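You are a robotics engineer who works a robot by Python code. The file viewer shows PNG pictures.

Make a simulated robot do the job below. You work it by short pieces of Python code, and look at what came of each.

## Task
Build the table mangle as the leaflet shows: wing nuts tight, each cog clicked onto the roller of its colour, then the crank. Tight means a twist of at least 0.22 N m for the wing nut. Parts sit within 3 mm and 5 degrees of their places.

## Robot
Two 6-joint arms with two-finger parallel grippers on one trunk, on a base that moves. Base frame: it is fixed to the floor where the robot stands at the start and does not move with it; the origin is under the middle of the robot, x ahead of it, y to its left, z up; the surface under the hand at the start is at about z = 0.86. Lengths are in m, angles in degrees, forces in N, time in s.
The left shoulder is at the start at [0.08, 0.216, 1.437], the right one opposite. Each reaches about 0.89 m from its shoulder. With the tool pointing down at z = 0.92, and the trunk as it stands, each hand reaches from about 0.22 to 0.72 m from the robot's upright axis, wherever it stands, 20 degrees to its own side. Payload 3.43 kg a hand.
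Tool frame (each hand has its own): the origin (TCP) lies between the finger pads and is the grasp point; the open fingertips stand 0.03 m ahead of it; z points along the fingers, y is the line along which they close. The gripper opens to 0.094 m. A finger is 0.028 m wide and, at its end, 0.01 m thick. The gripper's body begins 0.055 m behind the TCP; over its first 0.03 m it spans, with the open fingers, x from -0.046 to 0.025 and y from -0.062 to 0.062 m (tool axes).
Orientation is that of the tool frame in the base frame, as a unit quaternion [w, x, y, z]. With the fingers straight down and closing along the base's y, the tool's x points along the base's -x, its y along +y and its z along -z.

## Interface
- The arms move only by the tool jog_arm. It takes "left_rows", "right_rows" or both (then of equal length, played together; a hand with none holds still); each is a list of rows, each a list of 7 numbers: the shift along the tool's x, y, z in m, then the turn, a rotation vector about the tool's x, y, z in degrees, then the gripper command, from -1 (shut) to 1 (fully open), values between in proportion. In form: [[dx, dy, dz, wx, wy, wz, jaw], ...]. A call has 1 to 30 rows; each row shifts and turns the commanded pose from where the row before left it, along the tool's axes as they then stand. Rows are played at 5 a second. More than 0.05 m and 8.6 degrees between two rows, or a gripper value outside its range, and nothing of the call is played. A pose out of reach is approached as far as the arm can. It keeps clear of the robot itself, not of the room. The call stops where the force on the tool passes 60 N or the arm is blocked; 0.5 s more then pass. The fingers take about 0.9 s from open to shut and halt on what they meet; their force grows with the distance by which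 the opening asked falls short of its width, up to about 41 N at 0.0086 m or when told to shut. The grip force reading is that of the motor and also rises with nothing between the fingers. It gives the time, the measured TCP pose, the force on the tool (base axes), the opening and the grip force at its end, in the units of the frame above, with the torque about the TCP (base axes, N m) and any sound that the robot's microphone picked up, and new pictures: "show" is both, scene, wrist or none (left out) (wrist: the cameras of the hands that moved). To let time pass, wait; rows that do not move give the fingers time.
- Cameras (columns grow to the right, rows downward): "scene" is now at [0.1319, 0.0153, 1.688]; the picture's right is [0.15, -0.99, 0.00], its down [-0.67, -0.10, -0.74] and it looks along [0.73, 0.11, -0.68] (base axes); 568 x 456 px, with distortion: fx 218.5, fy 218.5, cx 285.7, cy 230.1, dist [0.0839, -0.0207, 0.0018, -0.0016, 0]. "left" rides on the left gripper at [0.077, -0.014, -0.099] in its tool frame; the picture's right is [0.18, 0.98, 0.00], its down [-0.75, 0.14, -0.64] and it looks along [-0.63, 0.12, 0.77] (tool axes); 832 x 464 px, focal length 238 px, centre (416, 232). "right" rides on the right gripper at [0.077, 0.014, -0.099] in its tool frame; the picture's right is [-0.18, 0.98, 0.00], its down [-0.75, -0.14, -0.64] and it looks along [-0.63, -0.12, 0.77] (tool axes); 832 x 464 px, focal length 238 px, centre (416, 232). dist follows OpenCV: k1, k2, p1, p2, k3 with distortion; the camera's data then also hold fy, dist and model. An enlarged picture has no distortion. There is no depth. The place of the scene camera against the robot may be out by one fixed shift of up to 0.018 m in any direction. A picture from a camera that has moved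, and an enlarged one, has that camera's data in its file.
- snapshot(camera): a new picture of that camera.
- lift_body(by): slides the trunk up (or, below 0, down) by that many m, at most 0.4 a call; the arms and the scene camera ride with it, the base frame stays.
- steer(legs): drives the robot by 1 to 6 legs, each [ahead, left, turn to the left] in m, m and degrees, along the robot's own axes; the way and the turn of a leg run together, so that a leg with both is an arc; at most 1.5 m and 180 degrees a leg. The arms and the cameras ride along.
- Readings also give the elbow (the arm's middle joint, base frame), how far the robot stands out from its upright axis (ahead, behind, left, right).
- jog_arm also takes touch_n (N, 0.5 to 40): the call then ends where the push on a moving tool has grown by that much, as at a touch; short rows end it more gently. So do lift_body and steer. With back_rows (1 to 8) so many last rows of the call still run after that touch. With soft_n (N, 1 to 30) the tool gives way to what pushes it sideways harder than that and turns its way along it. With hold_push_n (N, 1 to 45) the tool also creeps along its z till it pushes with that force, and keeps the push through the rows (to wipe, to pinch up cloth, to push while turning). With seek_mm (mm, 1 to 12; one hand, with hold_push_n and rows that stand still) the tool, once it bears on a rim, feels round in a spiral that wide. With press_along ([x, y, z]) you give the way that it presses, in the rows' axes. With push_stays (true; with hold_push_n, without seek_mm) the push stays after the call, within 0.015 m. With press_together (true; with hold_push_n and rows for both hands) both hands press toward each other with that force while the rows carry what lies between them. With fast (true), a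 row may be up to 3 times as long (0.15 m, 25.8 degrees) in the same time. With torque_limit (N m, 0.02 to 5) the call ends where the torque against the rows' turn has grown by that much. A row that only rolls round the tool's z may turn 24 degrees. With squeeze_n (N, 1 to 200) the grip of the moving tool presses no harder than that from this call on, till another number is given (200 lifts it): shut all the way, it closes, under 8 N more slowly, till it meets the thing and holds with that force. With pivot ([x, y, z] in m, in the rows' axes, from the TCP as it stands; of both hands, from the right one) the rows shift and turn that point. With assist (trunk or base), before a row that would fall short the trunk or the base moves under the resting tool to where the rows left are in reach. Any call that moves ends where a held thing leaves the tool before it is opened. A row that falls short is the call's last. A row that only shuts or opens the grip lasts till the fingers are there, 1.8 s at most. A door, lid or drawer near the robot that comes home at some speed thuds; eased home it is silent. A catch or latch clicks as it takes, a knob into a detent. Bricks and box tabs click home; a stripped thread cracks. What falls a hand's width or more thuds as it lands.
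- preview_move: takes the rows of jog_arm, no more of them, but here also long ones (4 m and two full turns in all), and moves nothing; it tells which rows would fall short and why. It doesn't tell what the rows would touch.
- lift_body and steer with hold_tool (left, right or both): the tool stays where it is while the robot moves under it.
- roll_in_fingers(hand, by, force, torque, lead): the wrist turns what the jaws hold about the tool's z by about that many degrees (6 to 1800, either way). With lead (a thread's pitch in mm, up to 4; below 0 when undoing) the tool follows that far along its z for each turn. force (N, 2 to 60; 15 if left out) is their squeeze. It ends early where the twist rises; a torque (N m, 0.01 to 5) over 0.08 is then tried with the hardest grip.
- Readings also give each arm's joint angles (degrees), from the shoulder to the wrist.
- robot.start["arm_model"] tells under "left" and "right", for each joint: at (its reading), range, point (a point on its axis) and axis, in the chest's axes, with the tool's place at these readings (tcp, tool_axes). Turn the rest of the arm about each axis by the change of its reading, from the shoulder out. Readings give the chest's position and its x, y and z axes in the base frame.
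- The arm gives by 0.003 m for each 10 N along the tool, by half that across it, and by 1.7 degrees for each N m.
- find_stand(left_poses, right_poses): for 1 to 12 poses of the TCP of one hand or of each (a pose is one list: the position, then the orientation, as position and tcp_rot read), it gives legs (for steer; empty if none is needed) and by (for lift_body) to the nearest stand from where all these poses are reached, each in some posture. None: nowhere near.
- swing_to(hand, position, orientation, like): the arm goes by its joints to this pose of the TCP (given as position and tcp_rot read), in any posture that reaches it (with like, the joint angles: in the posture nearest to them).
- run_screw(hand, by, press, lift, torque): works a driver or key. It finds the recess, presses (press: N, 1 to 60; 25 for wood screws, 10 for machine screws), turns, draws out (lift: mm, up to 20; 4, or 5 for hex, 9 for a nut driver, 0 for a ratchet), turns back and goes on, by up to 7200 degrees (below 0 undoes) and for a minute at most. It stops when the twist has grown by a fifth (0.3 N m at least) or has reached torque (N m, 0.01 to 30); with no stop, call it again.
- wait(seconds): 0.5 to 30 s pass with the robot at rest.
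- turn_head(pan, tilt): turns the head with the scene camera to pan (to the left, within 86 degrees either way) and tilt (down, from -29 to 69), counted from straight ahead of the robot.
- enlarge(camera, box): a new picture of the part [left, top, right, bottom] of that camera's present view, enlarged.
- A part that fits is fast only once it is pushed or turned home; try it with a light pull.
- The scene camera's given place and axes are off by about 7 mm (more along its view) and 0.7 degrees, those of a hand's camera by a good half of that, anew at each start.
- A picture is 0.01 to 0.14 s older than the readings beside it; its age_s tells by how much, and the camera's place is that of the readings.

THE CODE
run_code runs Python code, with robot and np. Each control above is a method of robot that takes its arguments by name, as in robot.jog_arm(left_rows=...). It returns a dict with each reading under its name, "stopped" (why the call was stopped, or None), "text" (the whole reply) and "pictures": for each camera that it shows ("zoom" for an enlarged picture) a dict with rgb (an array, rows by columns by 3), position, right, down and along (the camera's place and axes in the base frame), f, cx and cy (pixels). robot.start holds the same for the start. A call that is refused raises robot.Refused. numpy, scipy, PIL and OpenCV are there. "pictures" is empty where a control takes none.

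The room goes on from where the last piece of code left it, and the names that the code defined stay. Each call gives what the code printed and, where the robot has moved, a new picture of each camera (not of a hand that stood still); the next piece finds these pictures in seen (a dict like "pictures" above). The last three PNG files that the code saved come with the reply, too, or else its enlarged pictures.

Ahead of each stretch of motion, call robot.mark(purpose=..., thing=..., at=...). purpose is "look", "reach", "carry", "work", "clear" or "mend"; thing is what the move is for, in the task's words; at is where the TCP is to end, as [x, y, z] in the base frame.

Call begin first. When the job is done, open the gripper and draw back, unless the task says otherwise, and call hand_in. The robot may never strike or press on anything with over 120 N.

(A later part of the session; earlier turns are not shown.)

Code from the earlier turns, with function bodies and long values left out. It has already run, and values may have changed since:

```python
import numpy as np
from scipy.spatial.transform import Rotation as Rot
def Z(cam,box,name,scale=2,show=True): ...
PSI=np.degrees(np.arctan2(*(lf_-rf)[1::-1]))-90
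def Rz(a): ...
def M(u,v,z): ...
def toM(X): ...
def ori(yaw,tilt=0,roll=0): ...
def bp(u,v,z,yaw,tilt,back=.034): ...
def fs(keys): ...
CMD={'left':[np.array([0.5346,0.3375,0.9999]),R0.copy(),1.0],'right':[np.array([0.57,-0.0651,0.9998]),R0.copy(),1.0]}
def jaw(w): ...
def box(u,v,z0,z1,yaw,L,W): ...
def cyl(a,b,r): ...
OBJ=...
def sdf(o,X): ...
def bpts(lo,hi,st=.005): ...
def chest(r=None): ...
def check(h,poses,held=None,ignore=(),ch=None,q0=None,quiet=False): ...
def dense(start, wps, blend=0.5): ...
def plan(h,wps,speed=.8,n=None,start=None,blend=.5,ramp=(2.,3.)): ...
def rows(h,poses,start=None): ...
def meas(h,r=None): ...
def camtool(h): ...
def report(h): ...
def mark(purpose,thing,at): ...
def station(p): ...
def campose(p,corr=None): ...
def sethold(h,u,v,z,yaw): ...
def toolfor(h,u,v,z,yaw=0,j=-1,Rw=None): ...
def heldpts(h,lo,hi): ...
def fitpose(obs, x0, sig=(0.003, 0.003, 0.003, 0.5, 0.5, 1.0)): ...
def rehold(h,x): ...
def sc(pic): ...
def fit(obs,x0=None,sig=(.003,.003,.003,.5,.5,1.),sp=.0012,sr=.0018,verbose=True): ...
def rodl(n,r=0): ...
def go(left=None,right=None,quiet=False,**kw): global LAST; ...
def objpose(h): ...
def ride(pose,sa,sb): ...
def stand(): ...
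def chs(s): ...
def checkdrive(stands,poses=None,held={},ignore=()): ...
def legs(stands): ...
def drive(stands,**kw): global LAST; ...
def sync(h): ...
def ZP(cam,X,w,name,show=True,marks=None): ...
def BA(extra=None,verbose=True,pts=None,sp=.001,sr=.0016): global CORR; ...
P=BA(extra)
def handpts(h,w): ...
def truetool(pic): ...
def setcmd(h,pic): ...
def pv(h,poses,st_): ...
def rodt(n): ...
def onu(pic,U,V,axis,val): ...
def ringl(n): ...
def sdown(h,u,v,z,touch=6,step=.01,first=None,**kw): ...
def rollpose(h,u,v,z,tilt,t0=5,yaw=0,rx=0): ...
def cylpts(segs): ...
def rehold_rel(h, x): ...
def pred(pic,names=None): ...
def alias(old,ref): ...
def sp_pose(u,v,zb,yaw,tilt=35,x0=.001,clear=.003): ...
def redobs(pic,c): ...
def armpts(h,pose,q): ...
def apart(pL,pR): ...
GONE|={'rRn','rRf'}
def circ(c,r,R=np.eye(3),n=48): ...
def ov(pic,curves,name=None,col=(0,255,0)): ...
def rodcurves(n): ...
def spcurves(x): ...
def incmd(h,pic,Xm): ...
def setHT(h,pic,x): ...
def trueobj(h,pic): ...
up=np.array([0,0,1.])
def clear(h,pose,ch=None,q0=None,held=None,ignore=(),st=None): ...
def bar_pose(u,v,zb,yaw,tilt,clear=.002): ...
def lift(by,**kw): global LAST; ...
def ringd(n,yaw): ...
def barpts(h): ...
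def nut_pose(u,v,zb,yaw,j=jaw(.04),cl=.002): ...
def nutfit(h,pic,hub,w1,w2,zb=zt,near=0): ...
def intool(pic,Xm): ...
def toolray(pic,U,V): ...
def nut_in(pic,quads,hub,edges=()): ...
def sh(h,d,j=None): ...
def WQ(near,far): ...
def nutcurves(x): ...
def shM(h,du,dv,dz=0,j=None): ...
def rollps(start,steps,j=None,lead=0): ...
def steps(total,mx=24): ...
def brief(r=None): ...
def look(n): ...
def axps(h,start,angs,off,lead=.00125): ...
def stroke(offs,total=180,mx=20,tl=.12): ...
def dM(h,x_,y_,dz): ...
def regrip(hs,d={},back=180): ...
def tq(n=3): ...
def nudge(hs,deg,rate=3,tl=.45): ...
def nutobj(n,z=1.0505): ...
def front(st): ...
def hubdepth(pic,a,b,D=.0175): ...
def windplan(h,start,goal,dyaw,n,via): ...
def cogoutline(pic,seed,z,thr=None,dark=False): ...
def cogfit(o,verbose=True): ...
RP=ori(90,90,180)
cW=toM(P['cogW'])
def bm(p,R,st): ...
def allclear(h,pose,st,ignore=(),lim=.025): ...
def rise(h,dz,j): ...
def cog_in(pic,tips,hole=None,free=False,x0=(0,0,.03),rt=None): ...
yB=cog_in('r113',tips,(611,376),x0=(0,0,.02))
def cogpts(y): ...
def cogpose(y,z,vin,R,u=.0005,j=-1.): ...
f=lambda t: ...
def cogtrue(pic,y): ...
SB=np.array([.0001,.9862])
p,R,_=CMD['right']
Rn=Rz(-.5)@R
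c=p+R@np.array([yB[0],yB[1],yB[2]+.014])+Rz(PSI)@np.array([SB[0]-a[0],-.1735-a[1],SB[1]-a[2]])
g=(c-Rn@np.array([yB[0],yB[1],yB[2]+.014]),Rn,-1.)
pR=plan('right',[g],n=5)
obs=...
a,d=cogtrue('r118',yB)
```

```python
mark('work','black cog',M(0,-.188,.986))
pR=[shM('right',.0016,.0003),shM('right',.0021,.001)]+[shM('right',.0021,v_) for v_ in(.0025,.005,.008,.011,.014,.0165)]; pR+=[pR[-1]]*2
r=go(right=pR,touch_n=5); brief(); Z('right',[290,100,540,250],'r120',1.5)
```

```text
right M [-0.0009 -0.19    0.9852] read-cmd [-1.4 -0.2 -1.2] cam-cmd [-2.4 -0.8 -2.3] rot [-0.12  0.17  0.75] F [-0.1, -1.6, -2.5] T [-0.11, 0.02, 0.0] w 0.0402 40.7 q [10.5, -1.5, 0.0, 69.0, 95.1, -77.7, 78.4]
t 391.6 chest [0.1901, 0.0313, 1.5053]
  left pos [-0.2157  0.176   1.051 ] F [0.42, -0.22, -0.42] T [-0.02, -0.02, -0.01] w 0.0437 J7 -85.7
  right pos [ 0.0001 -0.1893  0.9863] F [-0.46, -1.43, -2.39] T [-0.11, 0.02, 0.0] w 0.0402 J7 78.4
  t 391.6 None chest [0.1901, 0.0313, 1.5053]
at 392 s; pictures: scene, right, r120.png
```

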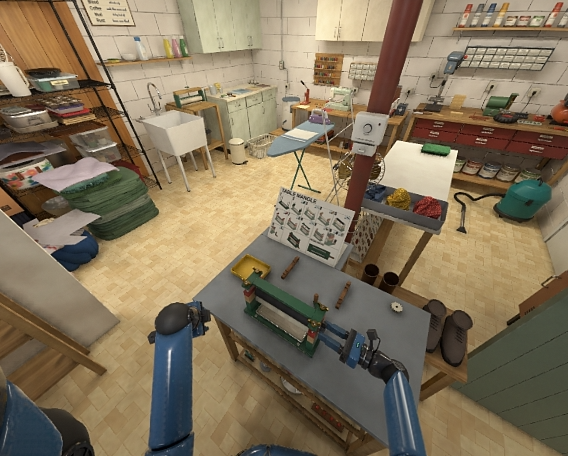

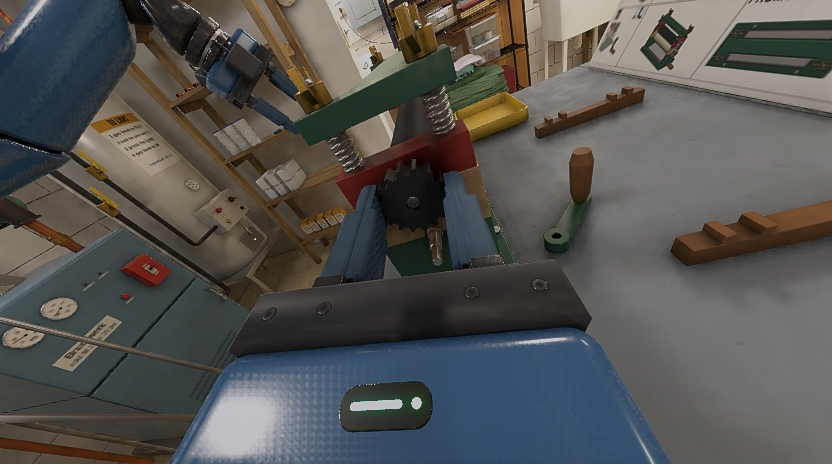

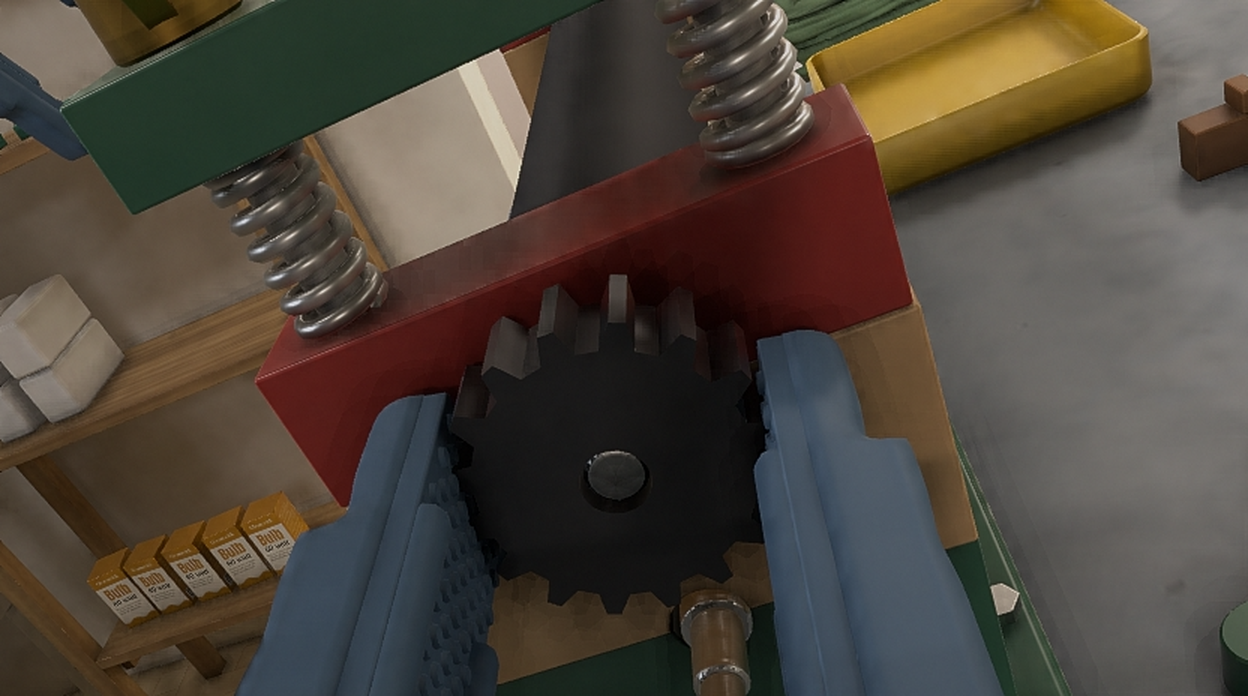

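```python
pR=[shM('right',0,v_,-.0004) for v_ in np.arange(1,10)*.0012]
r=go(right=pR,touch_n=20); brief(); Z('right',[290,100,540,250],'r121',1.5); print(r['text'][-400:])
```

```text
['heard: snap']
right M [-0.0015 -0.1857  0.9842] read-cmd [-3.4 -6.6 -2.3] cam-cmd [-3.7 -7.2 -2.9] rot [0.14 0.19 0.88] F [-2.4, -16.6, 0.8] T [-0.05, 0.01, 0.16] w 0.0402 41.4 q [9.5, -1.0, 0.0, 68.2, 95.5, -77.1, 78.0]
t 393.7 chest [0.1895, 0.0283, 1.5057]
  left pos [-0.2158  0.1734  1.0528] F [0.0, 0.8, 0.0] T [0.02, 0.02, -0.01] w 0.0437 J7 -85.7
  right pos [-0.0013 -0.1851  0.9848] F [-2.4, -16.6, 0.8] T [-0.05, 0.01, 0.16] w 0.0402 J7 78.0
  t 393.7 None chest [0.1895, 0.0283, 1.5057]
t_elbow: [0.3636, -0.1443, 1.143]
right joints allow a turn about the tool's z of: [90.0, -250.0]
trunk travel left (down, up): [-0.837, 0.003]
robot x, y, heading: [0.1929, 0.0299, 17.9]
stands out: [0.507, 0.393, 0.413, 0.324]
chest position: [0.1895, 0.0283, 1.5057]
chest axes: [[0.9525, 0.3044, 0.0008], [-0.3044, 0.9525, 0.0021], [-0.0001, -0.0023, 1.0]]
head pan, tilt: [8.5, 42.5]
heard: snap
at 394 s; pictures: scene, right, r121.png
```

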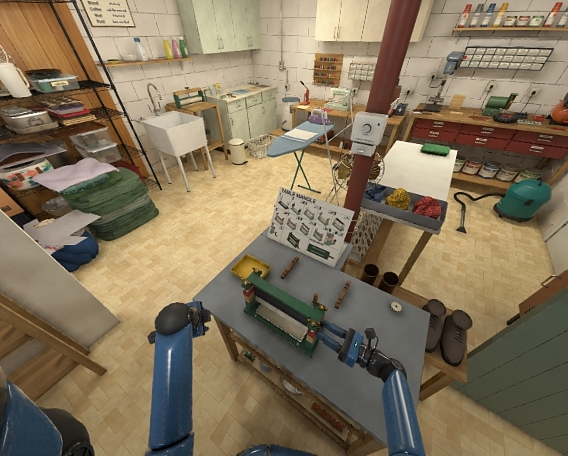

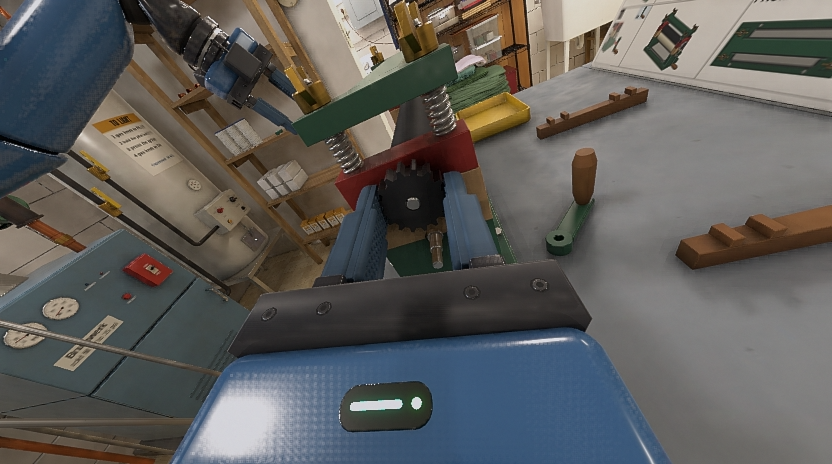

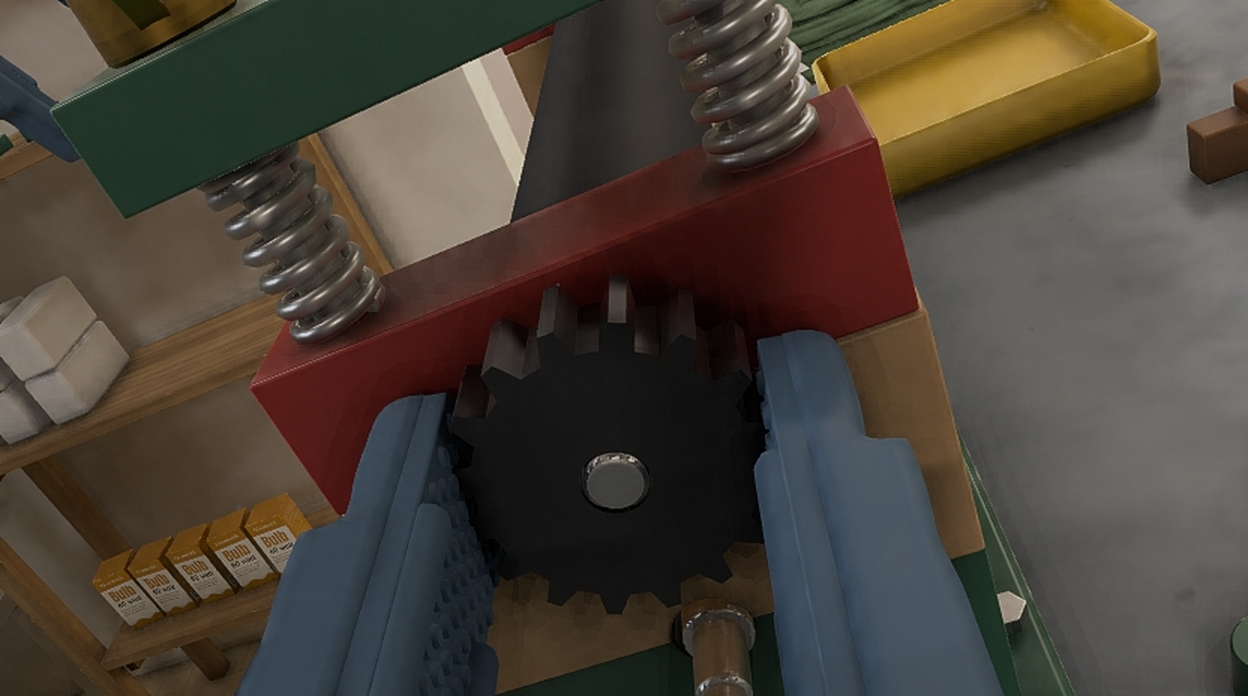

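```python
pR=[shM('right',0,-v_) for v_ in (.003,.0065,.009,.0105)]; pR+=[pR[-1]]*2
r=go(right=pR); brief(); Z('right',[290,100,540,250],'r122',1.5)
```

```text
right M [-0.0016 -0.1858  0.9842] read-cmd [-2.4  3.7 -2.3] cam-cmd [-2.7  3.2 -2.8] rot [0.09 0.09 0.86] F [0.1, 3.2, 0.1] T [-0.01, -0.01, 0.08] w 0.0402 41.3 q [10.2, -1.2, 0.0, 68.4, 95.4, -77.7, 78.0]
t 395.0 chest [0.1912, 0.0333, 1.5058]
  left pos [-0.2155  0.176   1.0504] F [0.24, -0.1, -0.35] T [-0.01, 0.0, -0.01] w 0.0437 J7 -85.7
  right pos [-0.0013 -0.1852  0.9848] F [0.71, 2.99, 0.0] T [-0.01, -0.01, 0.08] w 0.0402 J7 78.0
  t 395.0 None chest [0.1912, 0.0333, 1.5058]
at 395 s; pictures: scene, left, r122.png
```

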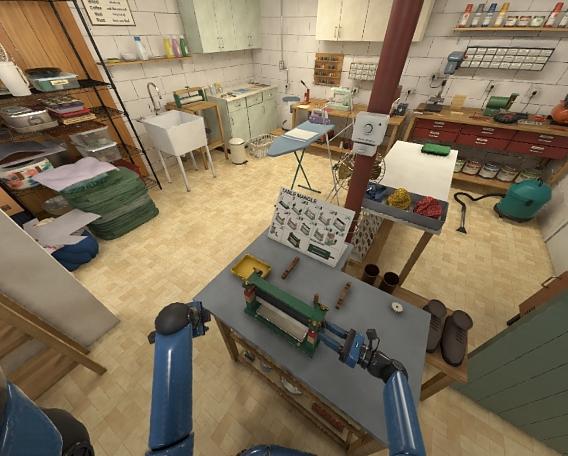

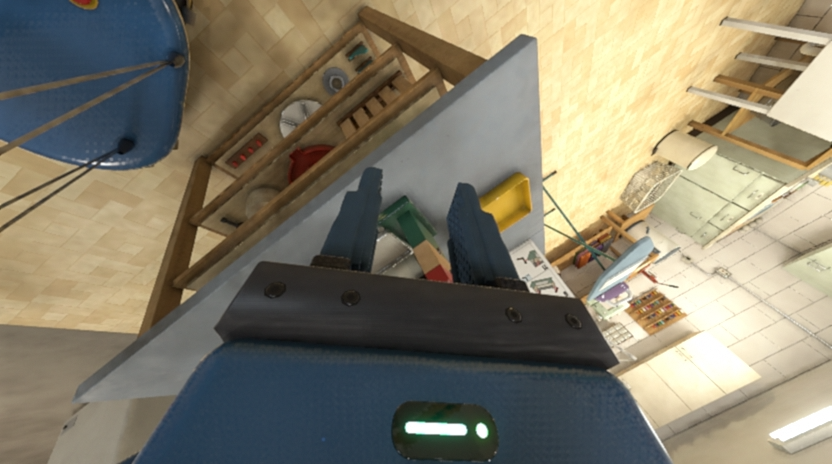

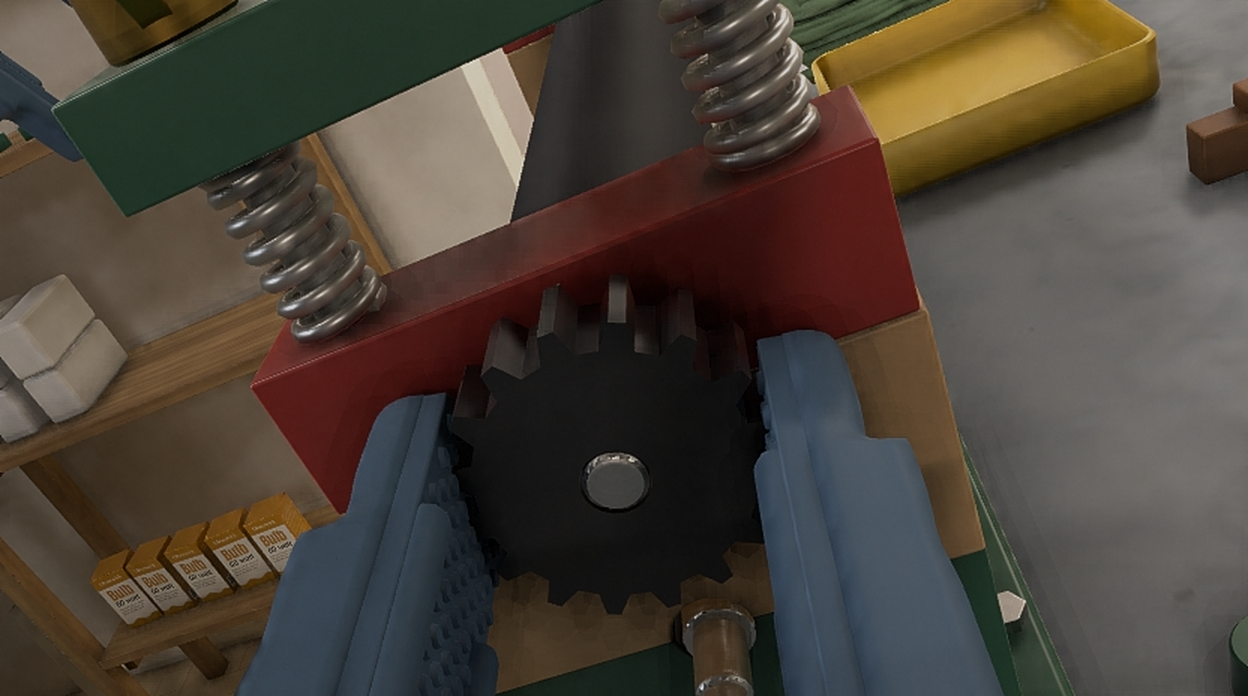

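```python
OBJ['cogBm']=('cyl',np.array([0,-.154,.9865]),np.array([0,-.168,.9865]),.023)
DZ=.114; J=jaw(.062)
p,R,_=CMD['right']; o=(p+Rz(PSI)@np.array([0,.0012,0]),R,J)
g=(M(cW[0],cW[1],.96+DZ),ori(-77.8,0),jaw(.066)); w=Rot.from_matrix(R.T@g[1]).as_rotvec(); f=lambda t:R@Rot.from_rotvec(w*t).as_matrix()
pR=[o]+plan('right',[(p+R[:,2]*-.04,f(.03),J),(M(.10,-.29,1.02),f(.45),J),g],start=o,speed=.9)
check('right',pR[1:],ignore=(('fing','cogBm'),)); print(robot.preview_move(right_rows=rows('right',pR))['text'][:200])
for a in pR[:5]: print(np.round(toM(a[0]),4))
s0=stand(); sl=(*s0[:3],s0[3]-DZ)
print(allclear('right',(M(cW[0],cW[1],.894),g[1],g[2]),sl,ignore=('cogW',)),allclear('left',(CMD['left'][0]-up*DZ,*CMD['left'][1:]),sl,lim=.08))
```

```text
right rows 15 min margin (13, 10, [18.0, 33.0, 0.0, 69.0, 19.0, -102.0, 92.0]) end q [15.0, 49.0, 0.0, 45.0, 0.0, -94.0, 86.0] | near: {'fing-rR': (16, 0), 'fing-wR': (16, 0)}
every row is in reach
[ 0.0015 -0.1875  0.9871]
[ 0.0013 -0.1985  0.9871]
[ 0.0084 -0.2255  0.9895]
[ 0.0266 -0.243   0.9956]
[ 0.0457 -0.2563  1.002 ]
(17, {'fing-table': 4}) (22, {'fing-table': 76})
at 395 s; pictures: scene
```

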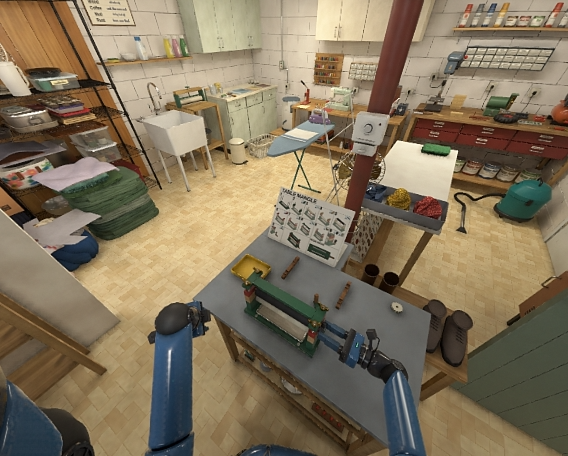

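```python
DZ=.122; o=(p,R,J); g=(M(cW[0]-.004,cW[1],.96+DZ),ori(-77.8,0),jaw(.066))
pR=plan('right',[(p+R[:,2]*-.04,f(.03),J),(M(.10,-.29,1.02),f(.45),J),g],start=o,speed=.9)
mark('clear','black cog',p+R[:,2]*-.04); r=go(right=[o],quiet=True)
Z('right',[290,100,540,250],'r123',1.5)
mark('reach','cream cog',g[0]-up*DZ); r=go(right=pR)
if not r['stopped']:
    r=lift(-DZ); ZP('right',P['cogW'],120,'r124')
```

```text
right M [ 0.3084 -0.3685  1.0815] read-cmd [ 0.3  3.  -0.8] cam-cmd [ 1.7  3.9 -0.5] rot [-0.11  0.15  0.64] F [0.2, -0.5, 0.3] T [-0.04, 0.02, 0.02] w 0.0665 0.1 q [14.8, 48.1, 0.0, 47.6, -0.2, -95.8, 86.0]
t 400.3 chest [0.191, 0.0324, 1.5049]
lift -0.12129999999999996 None 402.4
left M [-0.2172  0.1753  0.9285] read-cmd [-4.   2.1 -0.4] cam-cmd [-5.1  1.4 -0.8] rot [ 0.07  0.3  -0.47] F [0.2, 0.4, 0.7] T [0.0, 0.0, 0.03] w 0.0437 0.0 q [21.2, -11.3, 0.0, 125.3, 2.3, -89.2, -85.6]
right M [ 0.3078 -0.3703  0.9589] read-cmd [ 0.4  2.2 -2.5] cam-cmd [ 1.   2.3 -1.8] rot [-0.09  0.03  0.69] F [-0.5, 1.0, 0.2] T [0.01, 0.03, 0.01] w 0.0665 0.2 q [14.9, 47.9, 0.0, 48.1, -0.1, -96.0, 86.0]
at 402 s; pictures: scene, right, left, r123.png, r124.png
```

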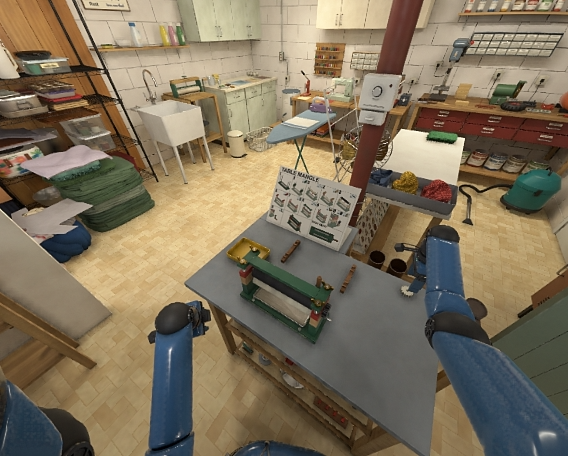

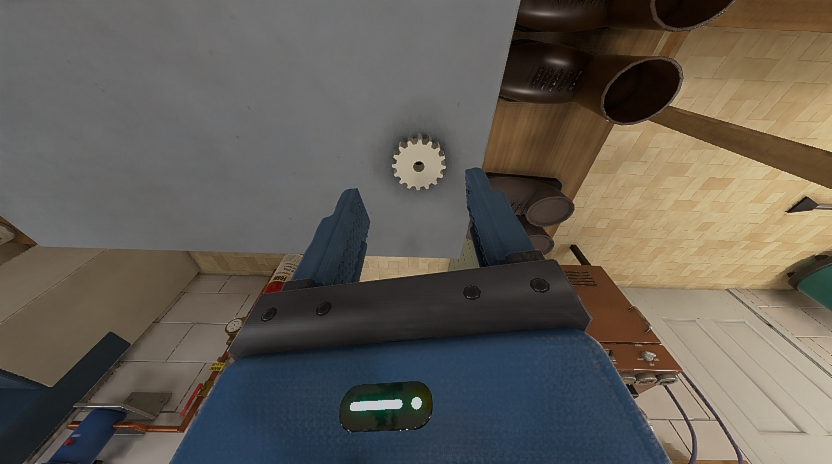

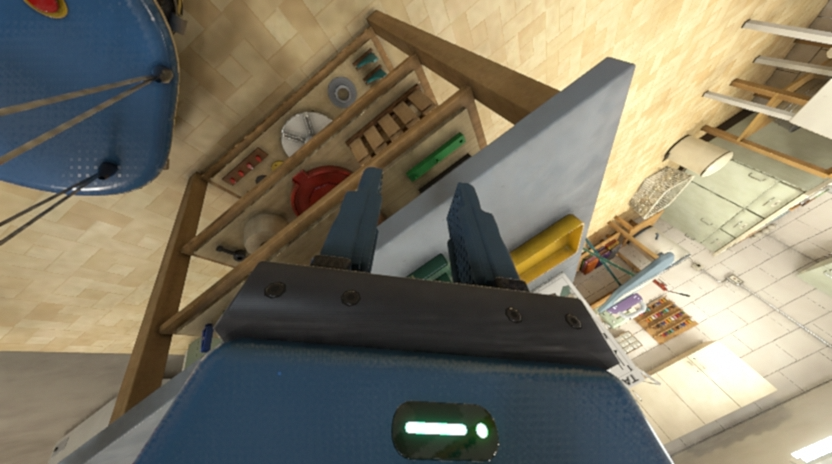

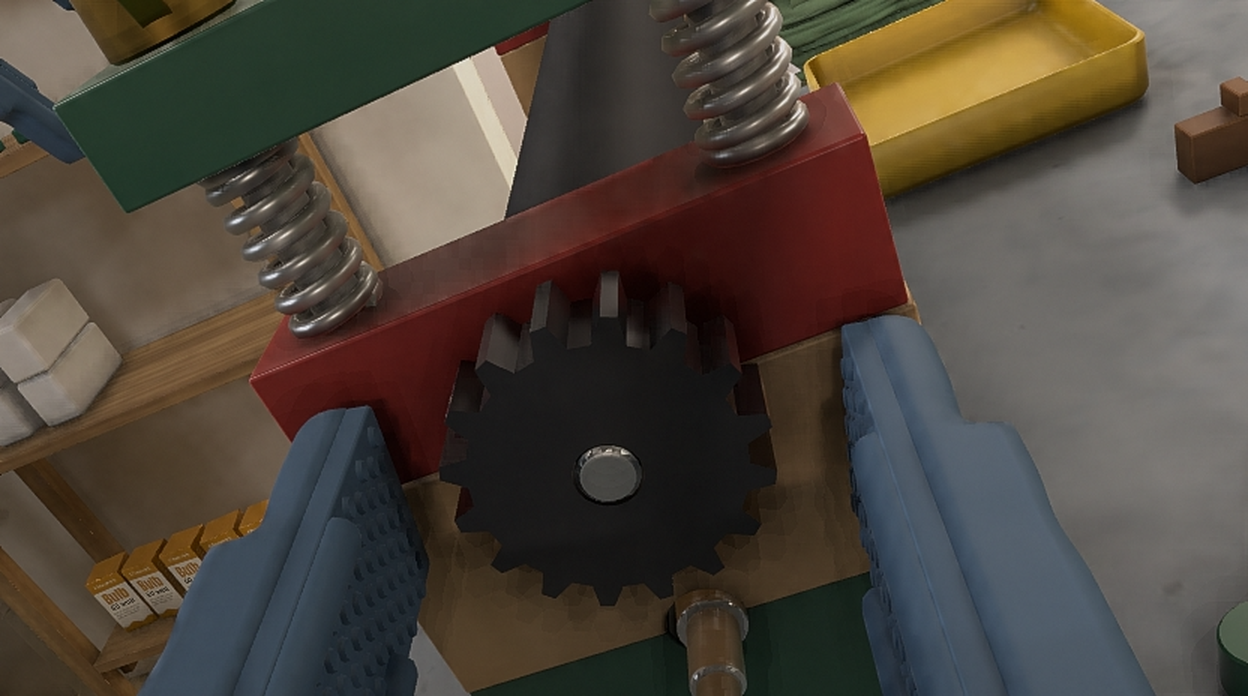

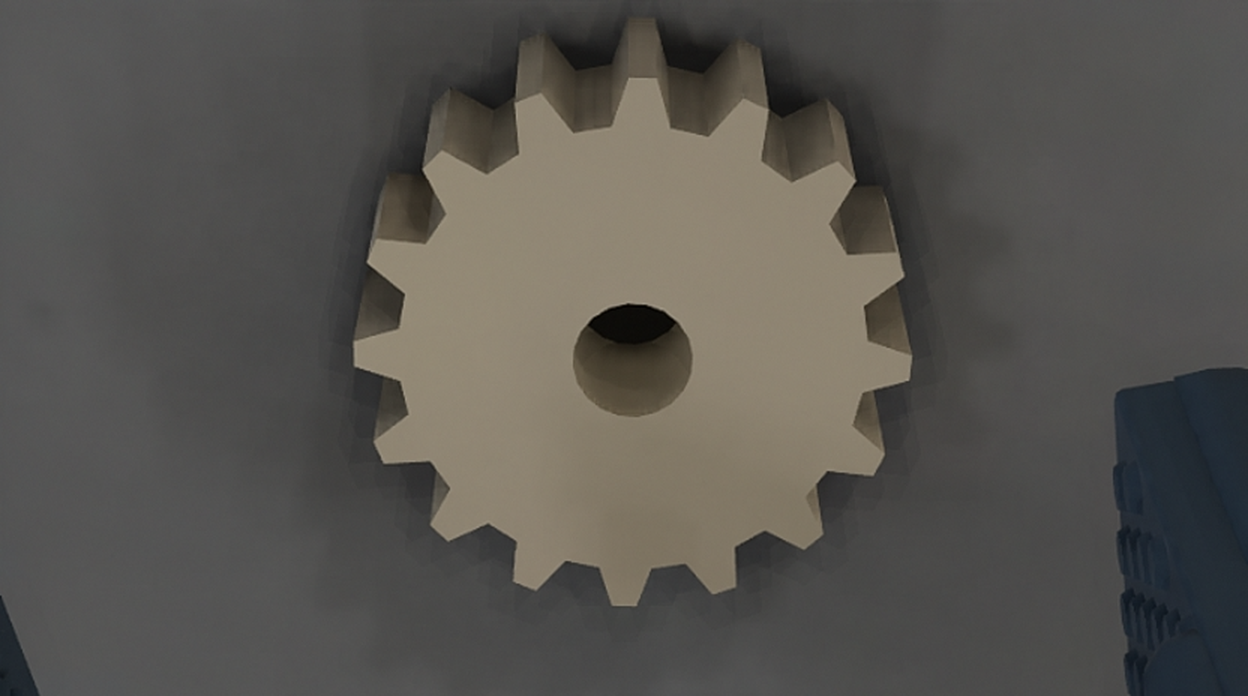

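```python
tips=[(643,78),(756,104),(847,172),(900,265),(911,368),(879,465),(814,541),(725,590),(624,606),(525,586),(439,533),(379,453),(354,354),(372,251),(432,159),(528,97)]
y=cog_in('r124',tips,(633,359),x0=(0,0,.085)); print(intool('r124',cW)*1e3)
p,R,_=CMD['right']; g=(p+R@np.array([y[0],y[1],y[2]-.0205]),R@Rz(y[3]%22.5-11.25),jaw(.06))
pR=plan('right',[(g[0]+up*.033,g[1],g[2]),g]); check('right',pR,ignore=('cogW',))
mark('reach','cream cog',g[0]); r=go(right=pR)
Z('right',[345,150,485,250],'r125',1.5)
```

```text
r124 centre mm [-5.55  2.63 86.92] phase 11.97 tilts [-0.01  0.01] rms 0.034
[-2.9063  2.7172 84.3835]
right rows 5 min margin (20, 0, [15.0, 48.0, 0.0, 47.0, -0.0, -95.0, 86.0]) end q [16.0, 53.0, 0.0, 26.0, -0.0, -79.0, 87.0] | near: {'fing-table': (4, 4)}
right M [ 0.31   -0.3744  0.892 ] read-cmd [-0.3  2.4 -2.6] cam-cmd [-0.5  3.2 -2.2] rot [-0.17  0.13  0.95] F [-0.1, -1.0, -0.8] T [0.03, 0.03, 0.01] w 0.0602 0.0 q [15.4, 53.2, 0.0, 25.5, -0.1, -78.7, 86.0]
t 403.9 chest [0.1907, 0.0324, 1.3836]
at 404 s; pictures: scene, right, r125.png
```

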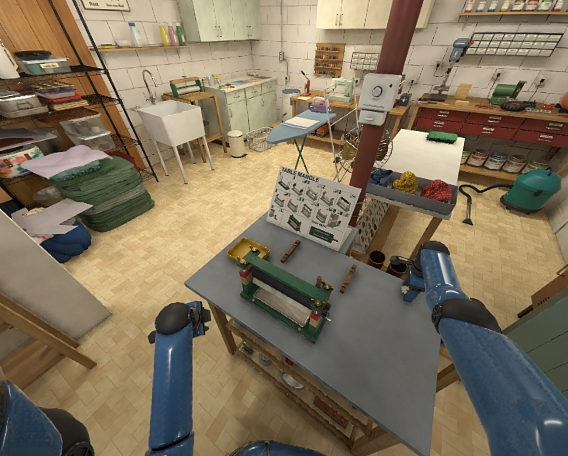

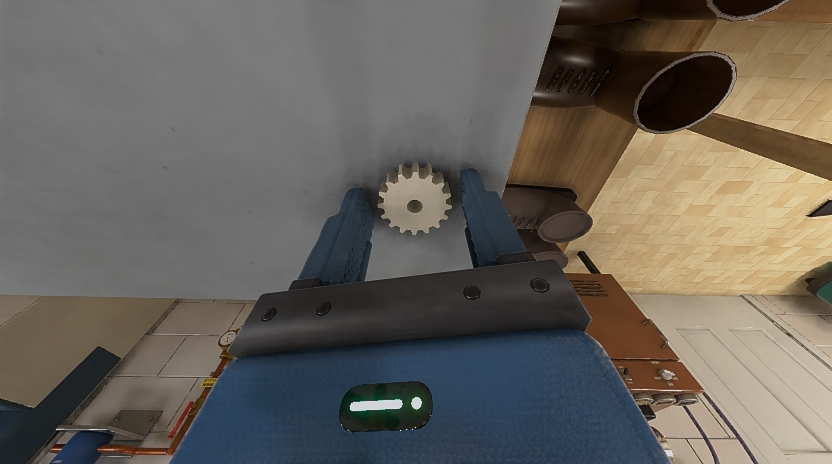

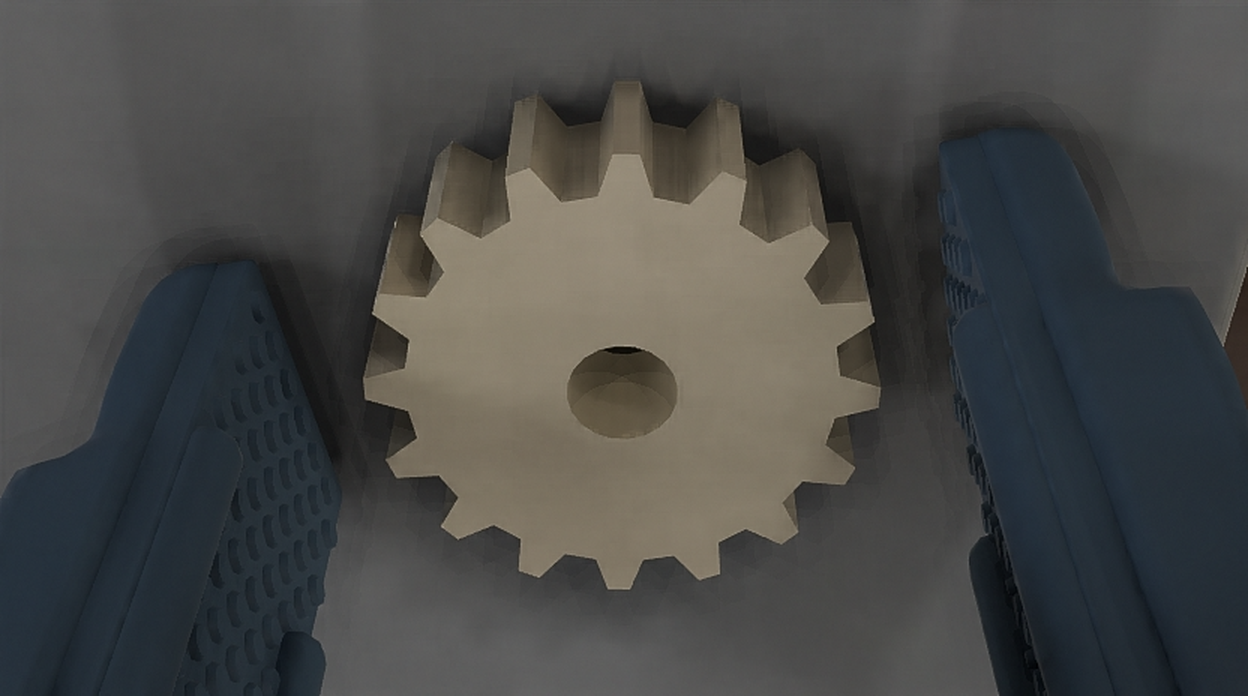

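```python
tips=[(625,154),(517,172),(735,176),(821,232),(871,311),(879,398),(850,476),(790,538),(710,577),(620,590),(529,574),(450,533),(391,469),(364,389),(376,304),(430,226)]
y=cog_in('r125',tips,(622,392),x0=(0,0,.02))
if np.hypot(y[0],y[1])<.002 and abs(y[2]-.0205)<.002:
    p,R,_=CMD['right']; r=go(right=[(p,R,jaw(.05)),(p,R,-1)]); Z('right',[345,150,485,250],'r126',1.5)
```

```text
r125 centre mm [ 0.05  0.53 19.39] phase 11.45 tilts [-0.03 -0.01] rms 0.036
right M [ 0.3105 -0.3758  0.8922] read-cmd [-0.2  2.2 -2.1] cam-cmd [-0.2  1.7 -2.1] rot [-0.14  0.06  0.31] F [-1.0, 0.2, 0.9] T [0.02, -0.01, 0.01] w 0.0395 40.8 q [15.4, 53.1, 0.0, 25.7, -0.1, -78.9, 86.5]
t 405.3 chest [0.1907, 0.0325, 1.3836]
at 405 s; pictures: scene, right, r126.png
```

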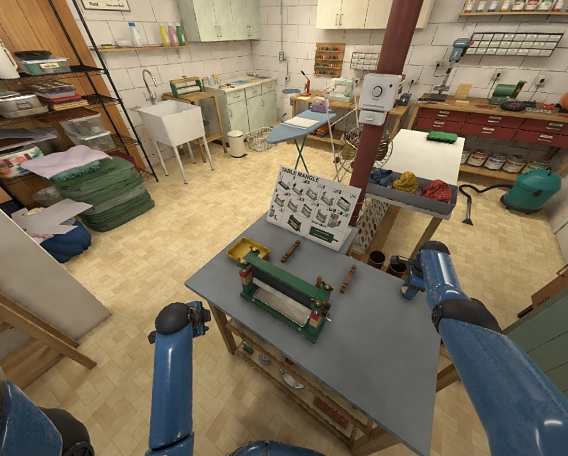

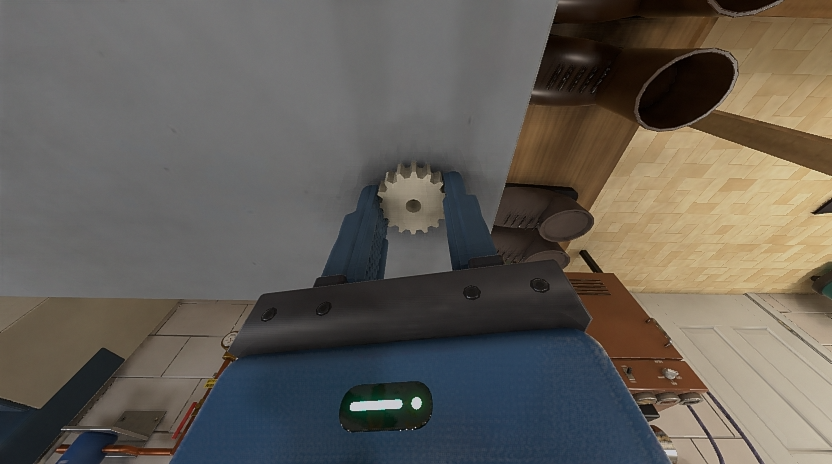

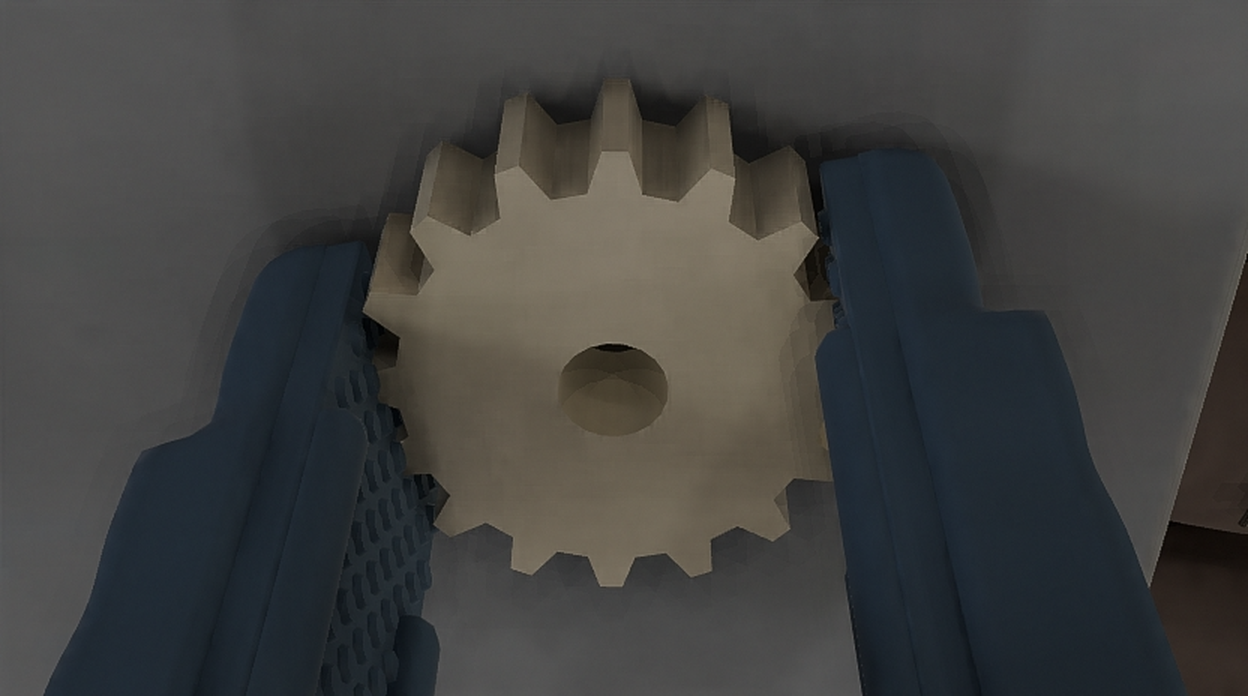

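```python
tips=[(615,151),(507,170),(725,173),(811,229),(420,223),(782,535),(702,574),(611,587),(520,572),(441,530)]
yW=cog_in('r126',tips,(613,389),x0=(0,0,.02))
OBJ.pop('cogW'); GONE.add('cogW') if isinstance(GONE,set) else GONE.append('cogW')
pre=cogpose(yW,.9445,-.208,RP@Rz(yW[3]%22.5-11.25),u=.002)
mark('carry','cream cog',pre[0]); r=lift(.119)
p,R,_=CMD['right']; w=Rot.from_matrix(R.T@pre[1]).as_rotvec(); f=lambda t:R@Rot.from_rotvec(w*t).as_matrix()
pR=plan('right',[(M(.13,-.31,.995),f(.5),-1),(pre[0]-pre[1][:,2]*.03,f(.97),-1),pre],speed=.9)
check('right',pR,held=cogpts(yW)); print(robot.preview_move(right_rows=rows('right',pR))['text'][:200])
```

```text
r126 centre mm [ 0.36 -0.23 19.59] phase 11.43 tilts [-0.    0.01] rms 0.042
lift 0.1180000000000001 None 407.4
left M [-0.2168  0.1755  1.0471] read-cmd [-3.   2.9  0.3] cam-cmd [-4.8  1.6 -0.2] rot [ 0.02  0.35 -0.57] F [0.4, -0.8, 0.0] T [0.0, 0.01, -0.02] w 0.0437 0.0 q [21.3, -11.5, 0.0, 125.2, 2.3, -89.1, -85.7]
right M [ 0.3114 -0.376   1.0101] read-cmd [-0.7  3.3 -2.2] cam-cmd [ 0.7  1.5 -2.2] rot [-0.1   0.15  0.33] F [0.3, 0.0, -0.3] T [0.01, 0.0, -0.02] w 0.0395 40.7 q [15.4, 53.3, 0.0, 25.3, -0.1, -78.6, 86.5]
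right rows 15 min margin (20, 4, [20.0, 24.0, 0.0, 71.0, 29.0, -95.0, 88.0]) end q [20.0, 2.0, 0.0, 56.0, 92.0, -87.0, 59.0] | near: {'fore-shoes': (9, 12), 'wrist-shoes': (12, 12)}
every row is in reach
at 407 s; pictures: scene, right, left
```

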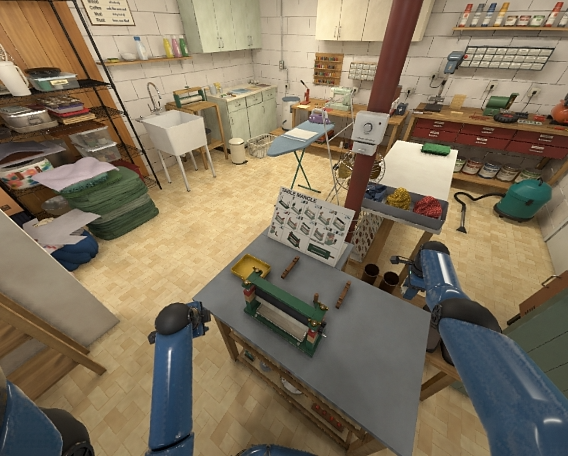

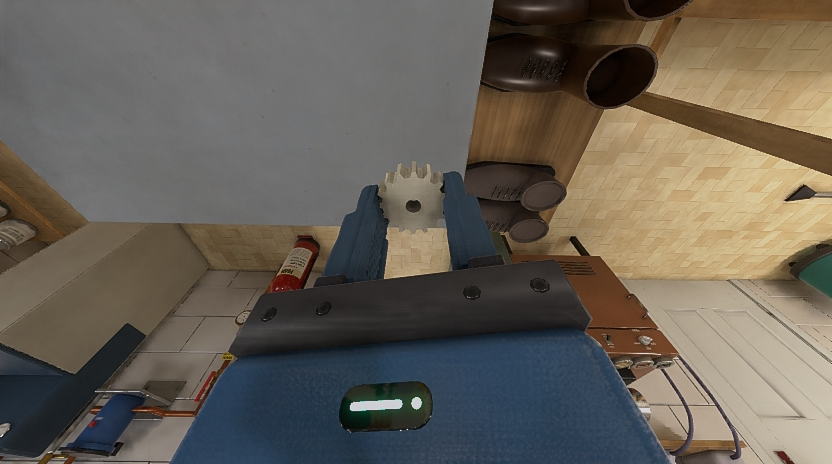

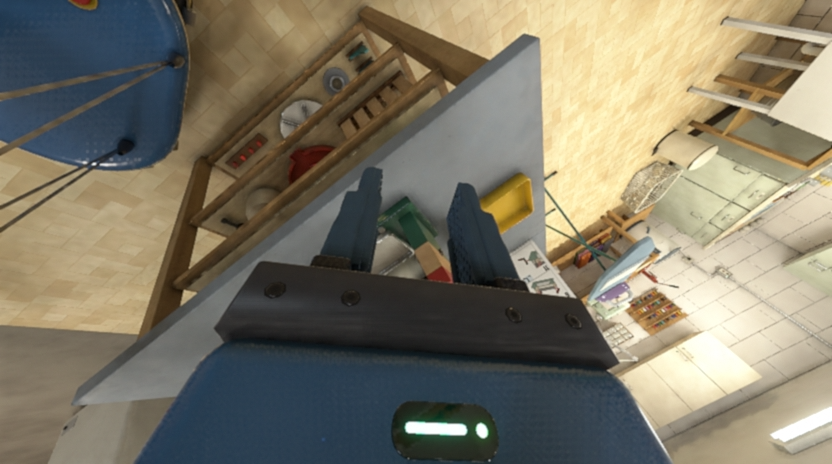

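```python
pR=plan('right',[(M(.13,-.29,.995),f(.5),-1),(pre[0]-pre[1][:,2]*.014+up*.004,f(.95),-1),pre],speed=.9)
check('right',pR,held=cogpts(yW)); 
r=go(right=pR); Z('right',[310,90,520,230],'r127',1.5); Z('right',[300,0,510,130],'r128',1.5); pred('r127',['rF','rN','rFb','rNb','wFb','gNb','boltFR']); pred('r128',['bF','bN','bFb','bNb','rF','rN'])
```

```text
right rows 15 min margin (21, 4, [19.0, 25.0, 0.0, 71.0, 29.0, -94.0, 89.0]) end q [20.0, 2.0, 0.0, 56.0, 92.0, -87.0, 59.0] | near: {'fore-shoes': (20, 12)}
right M [-0.     -0.2436  0.9429] read-cmd [-2.5 -0.7 -1.8] cam-cmd [-2.5 -1.8 -1.2] rot [-0.07 -0.18  0.6 ] F [0.7, 0.4, 0.0] T [-0.01, 0.01, 0.04] w 0.0395 41.4 q [20.6, 2.3, 0.0, 56.0, 91.3, -87.8, 58.2]
t 410.7 chest [0.1905, 0.0317, 1.5016]
r127 {'rNb': (281, 111), 'wFb': (893, 284), 'gNb': (472, 661), 'boltFR': (893, 457)}
r128 {'bNb': (144, 139), 'rF': (938, 253), 'rN': (239, 409)}
at 411 s; pictures: scene, right, r127.png, r128.png
```

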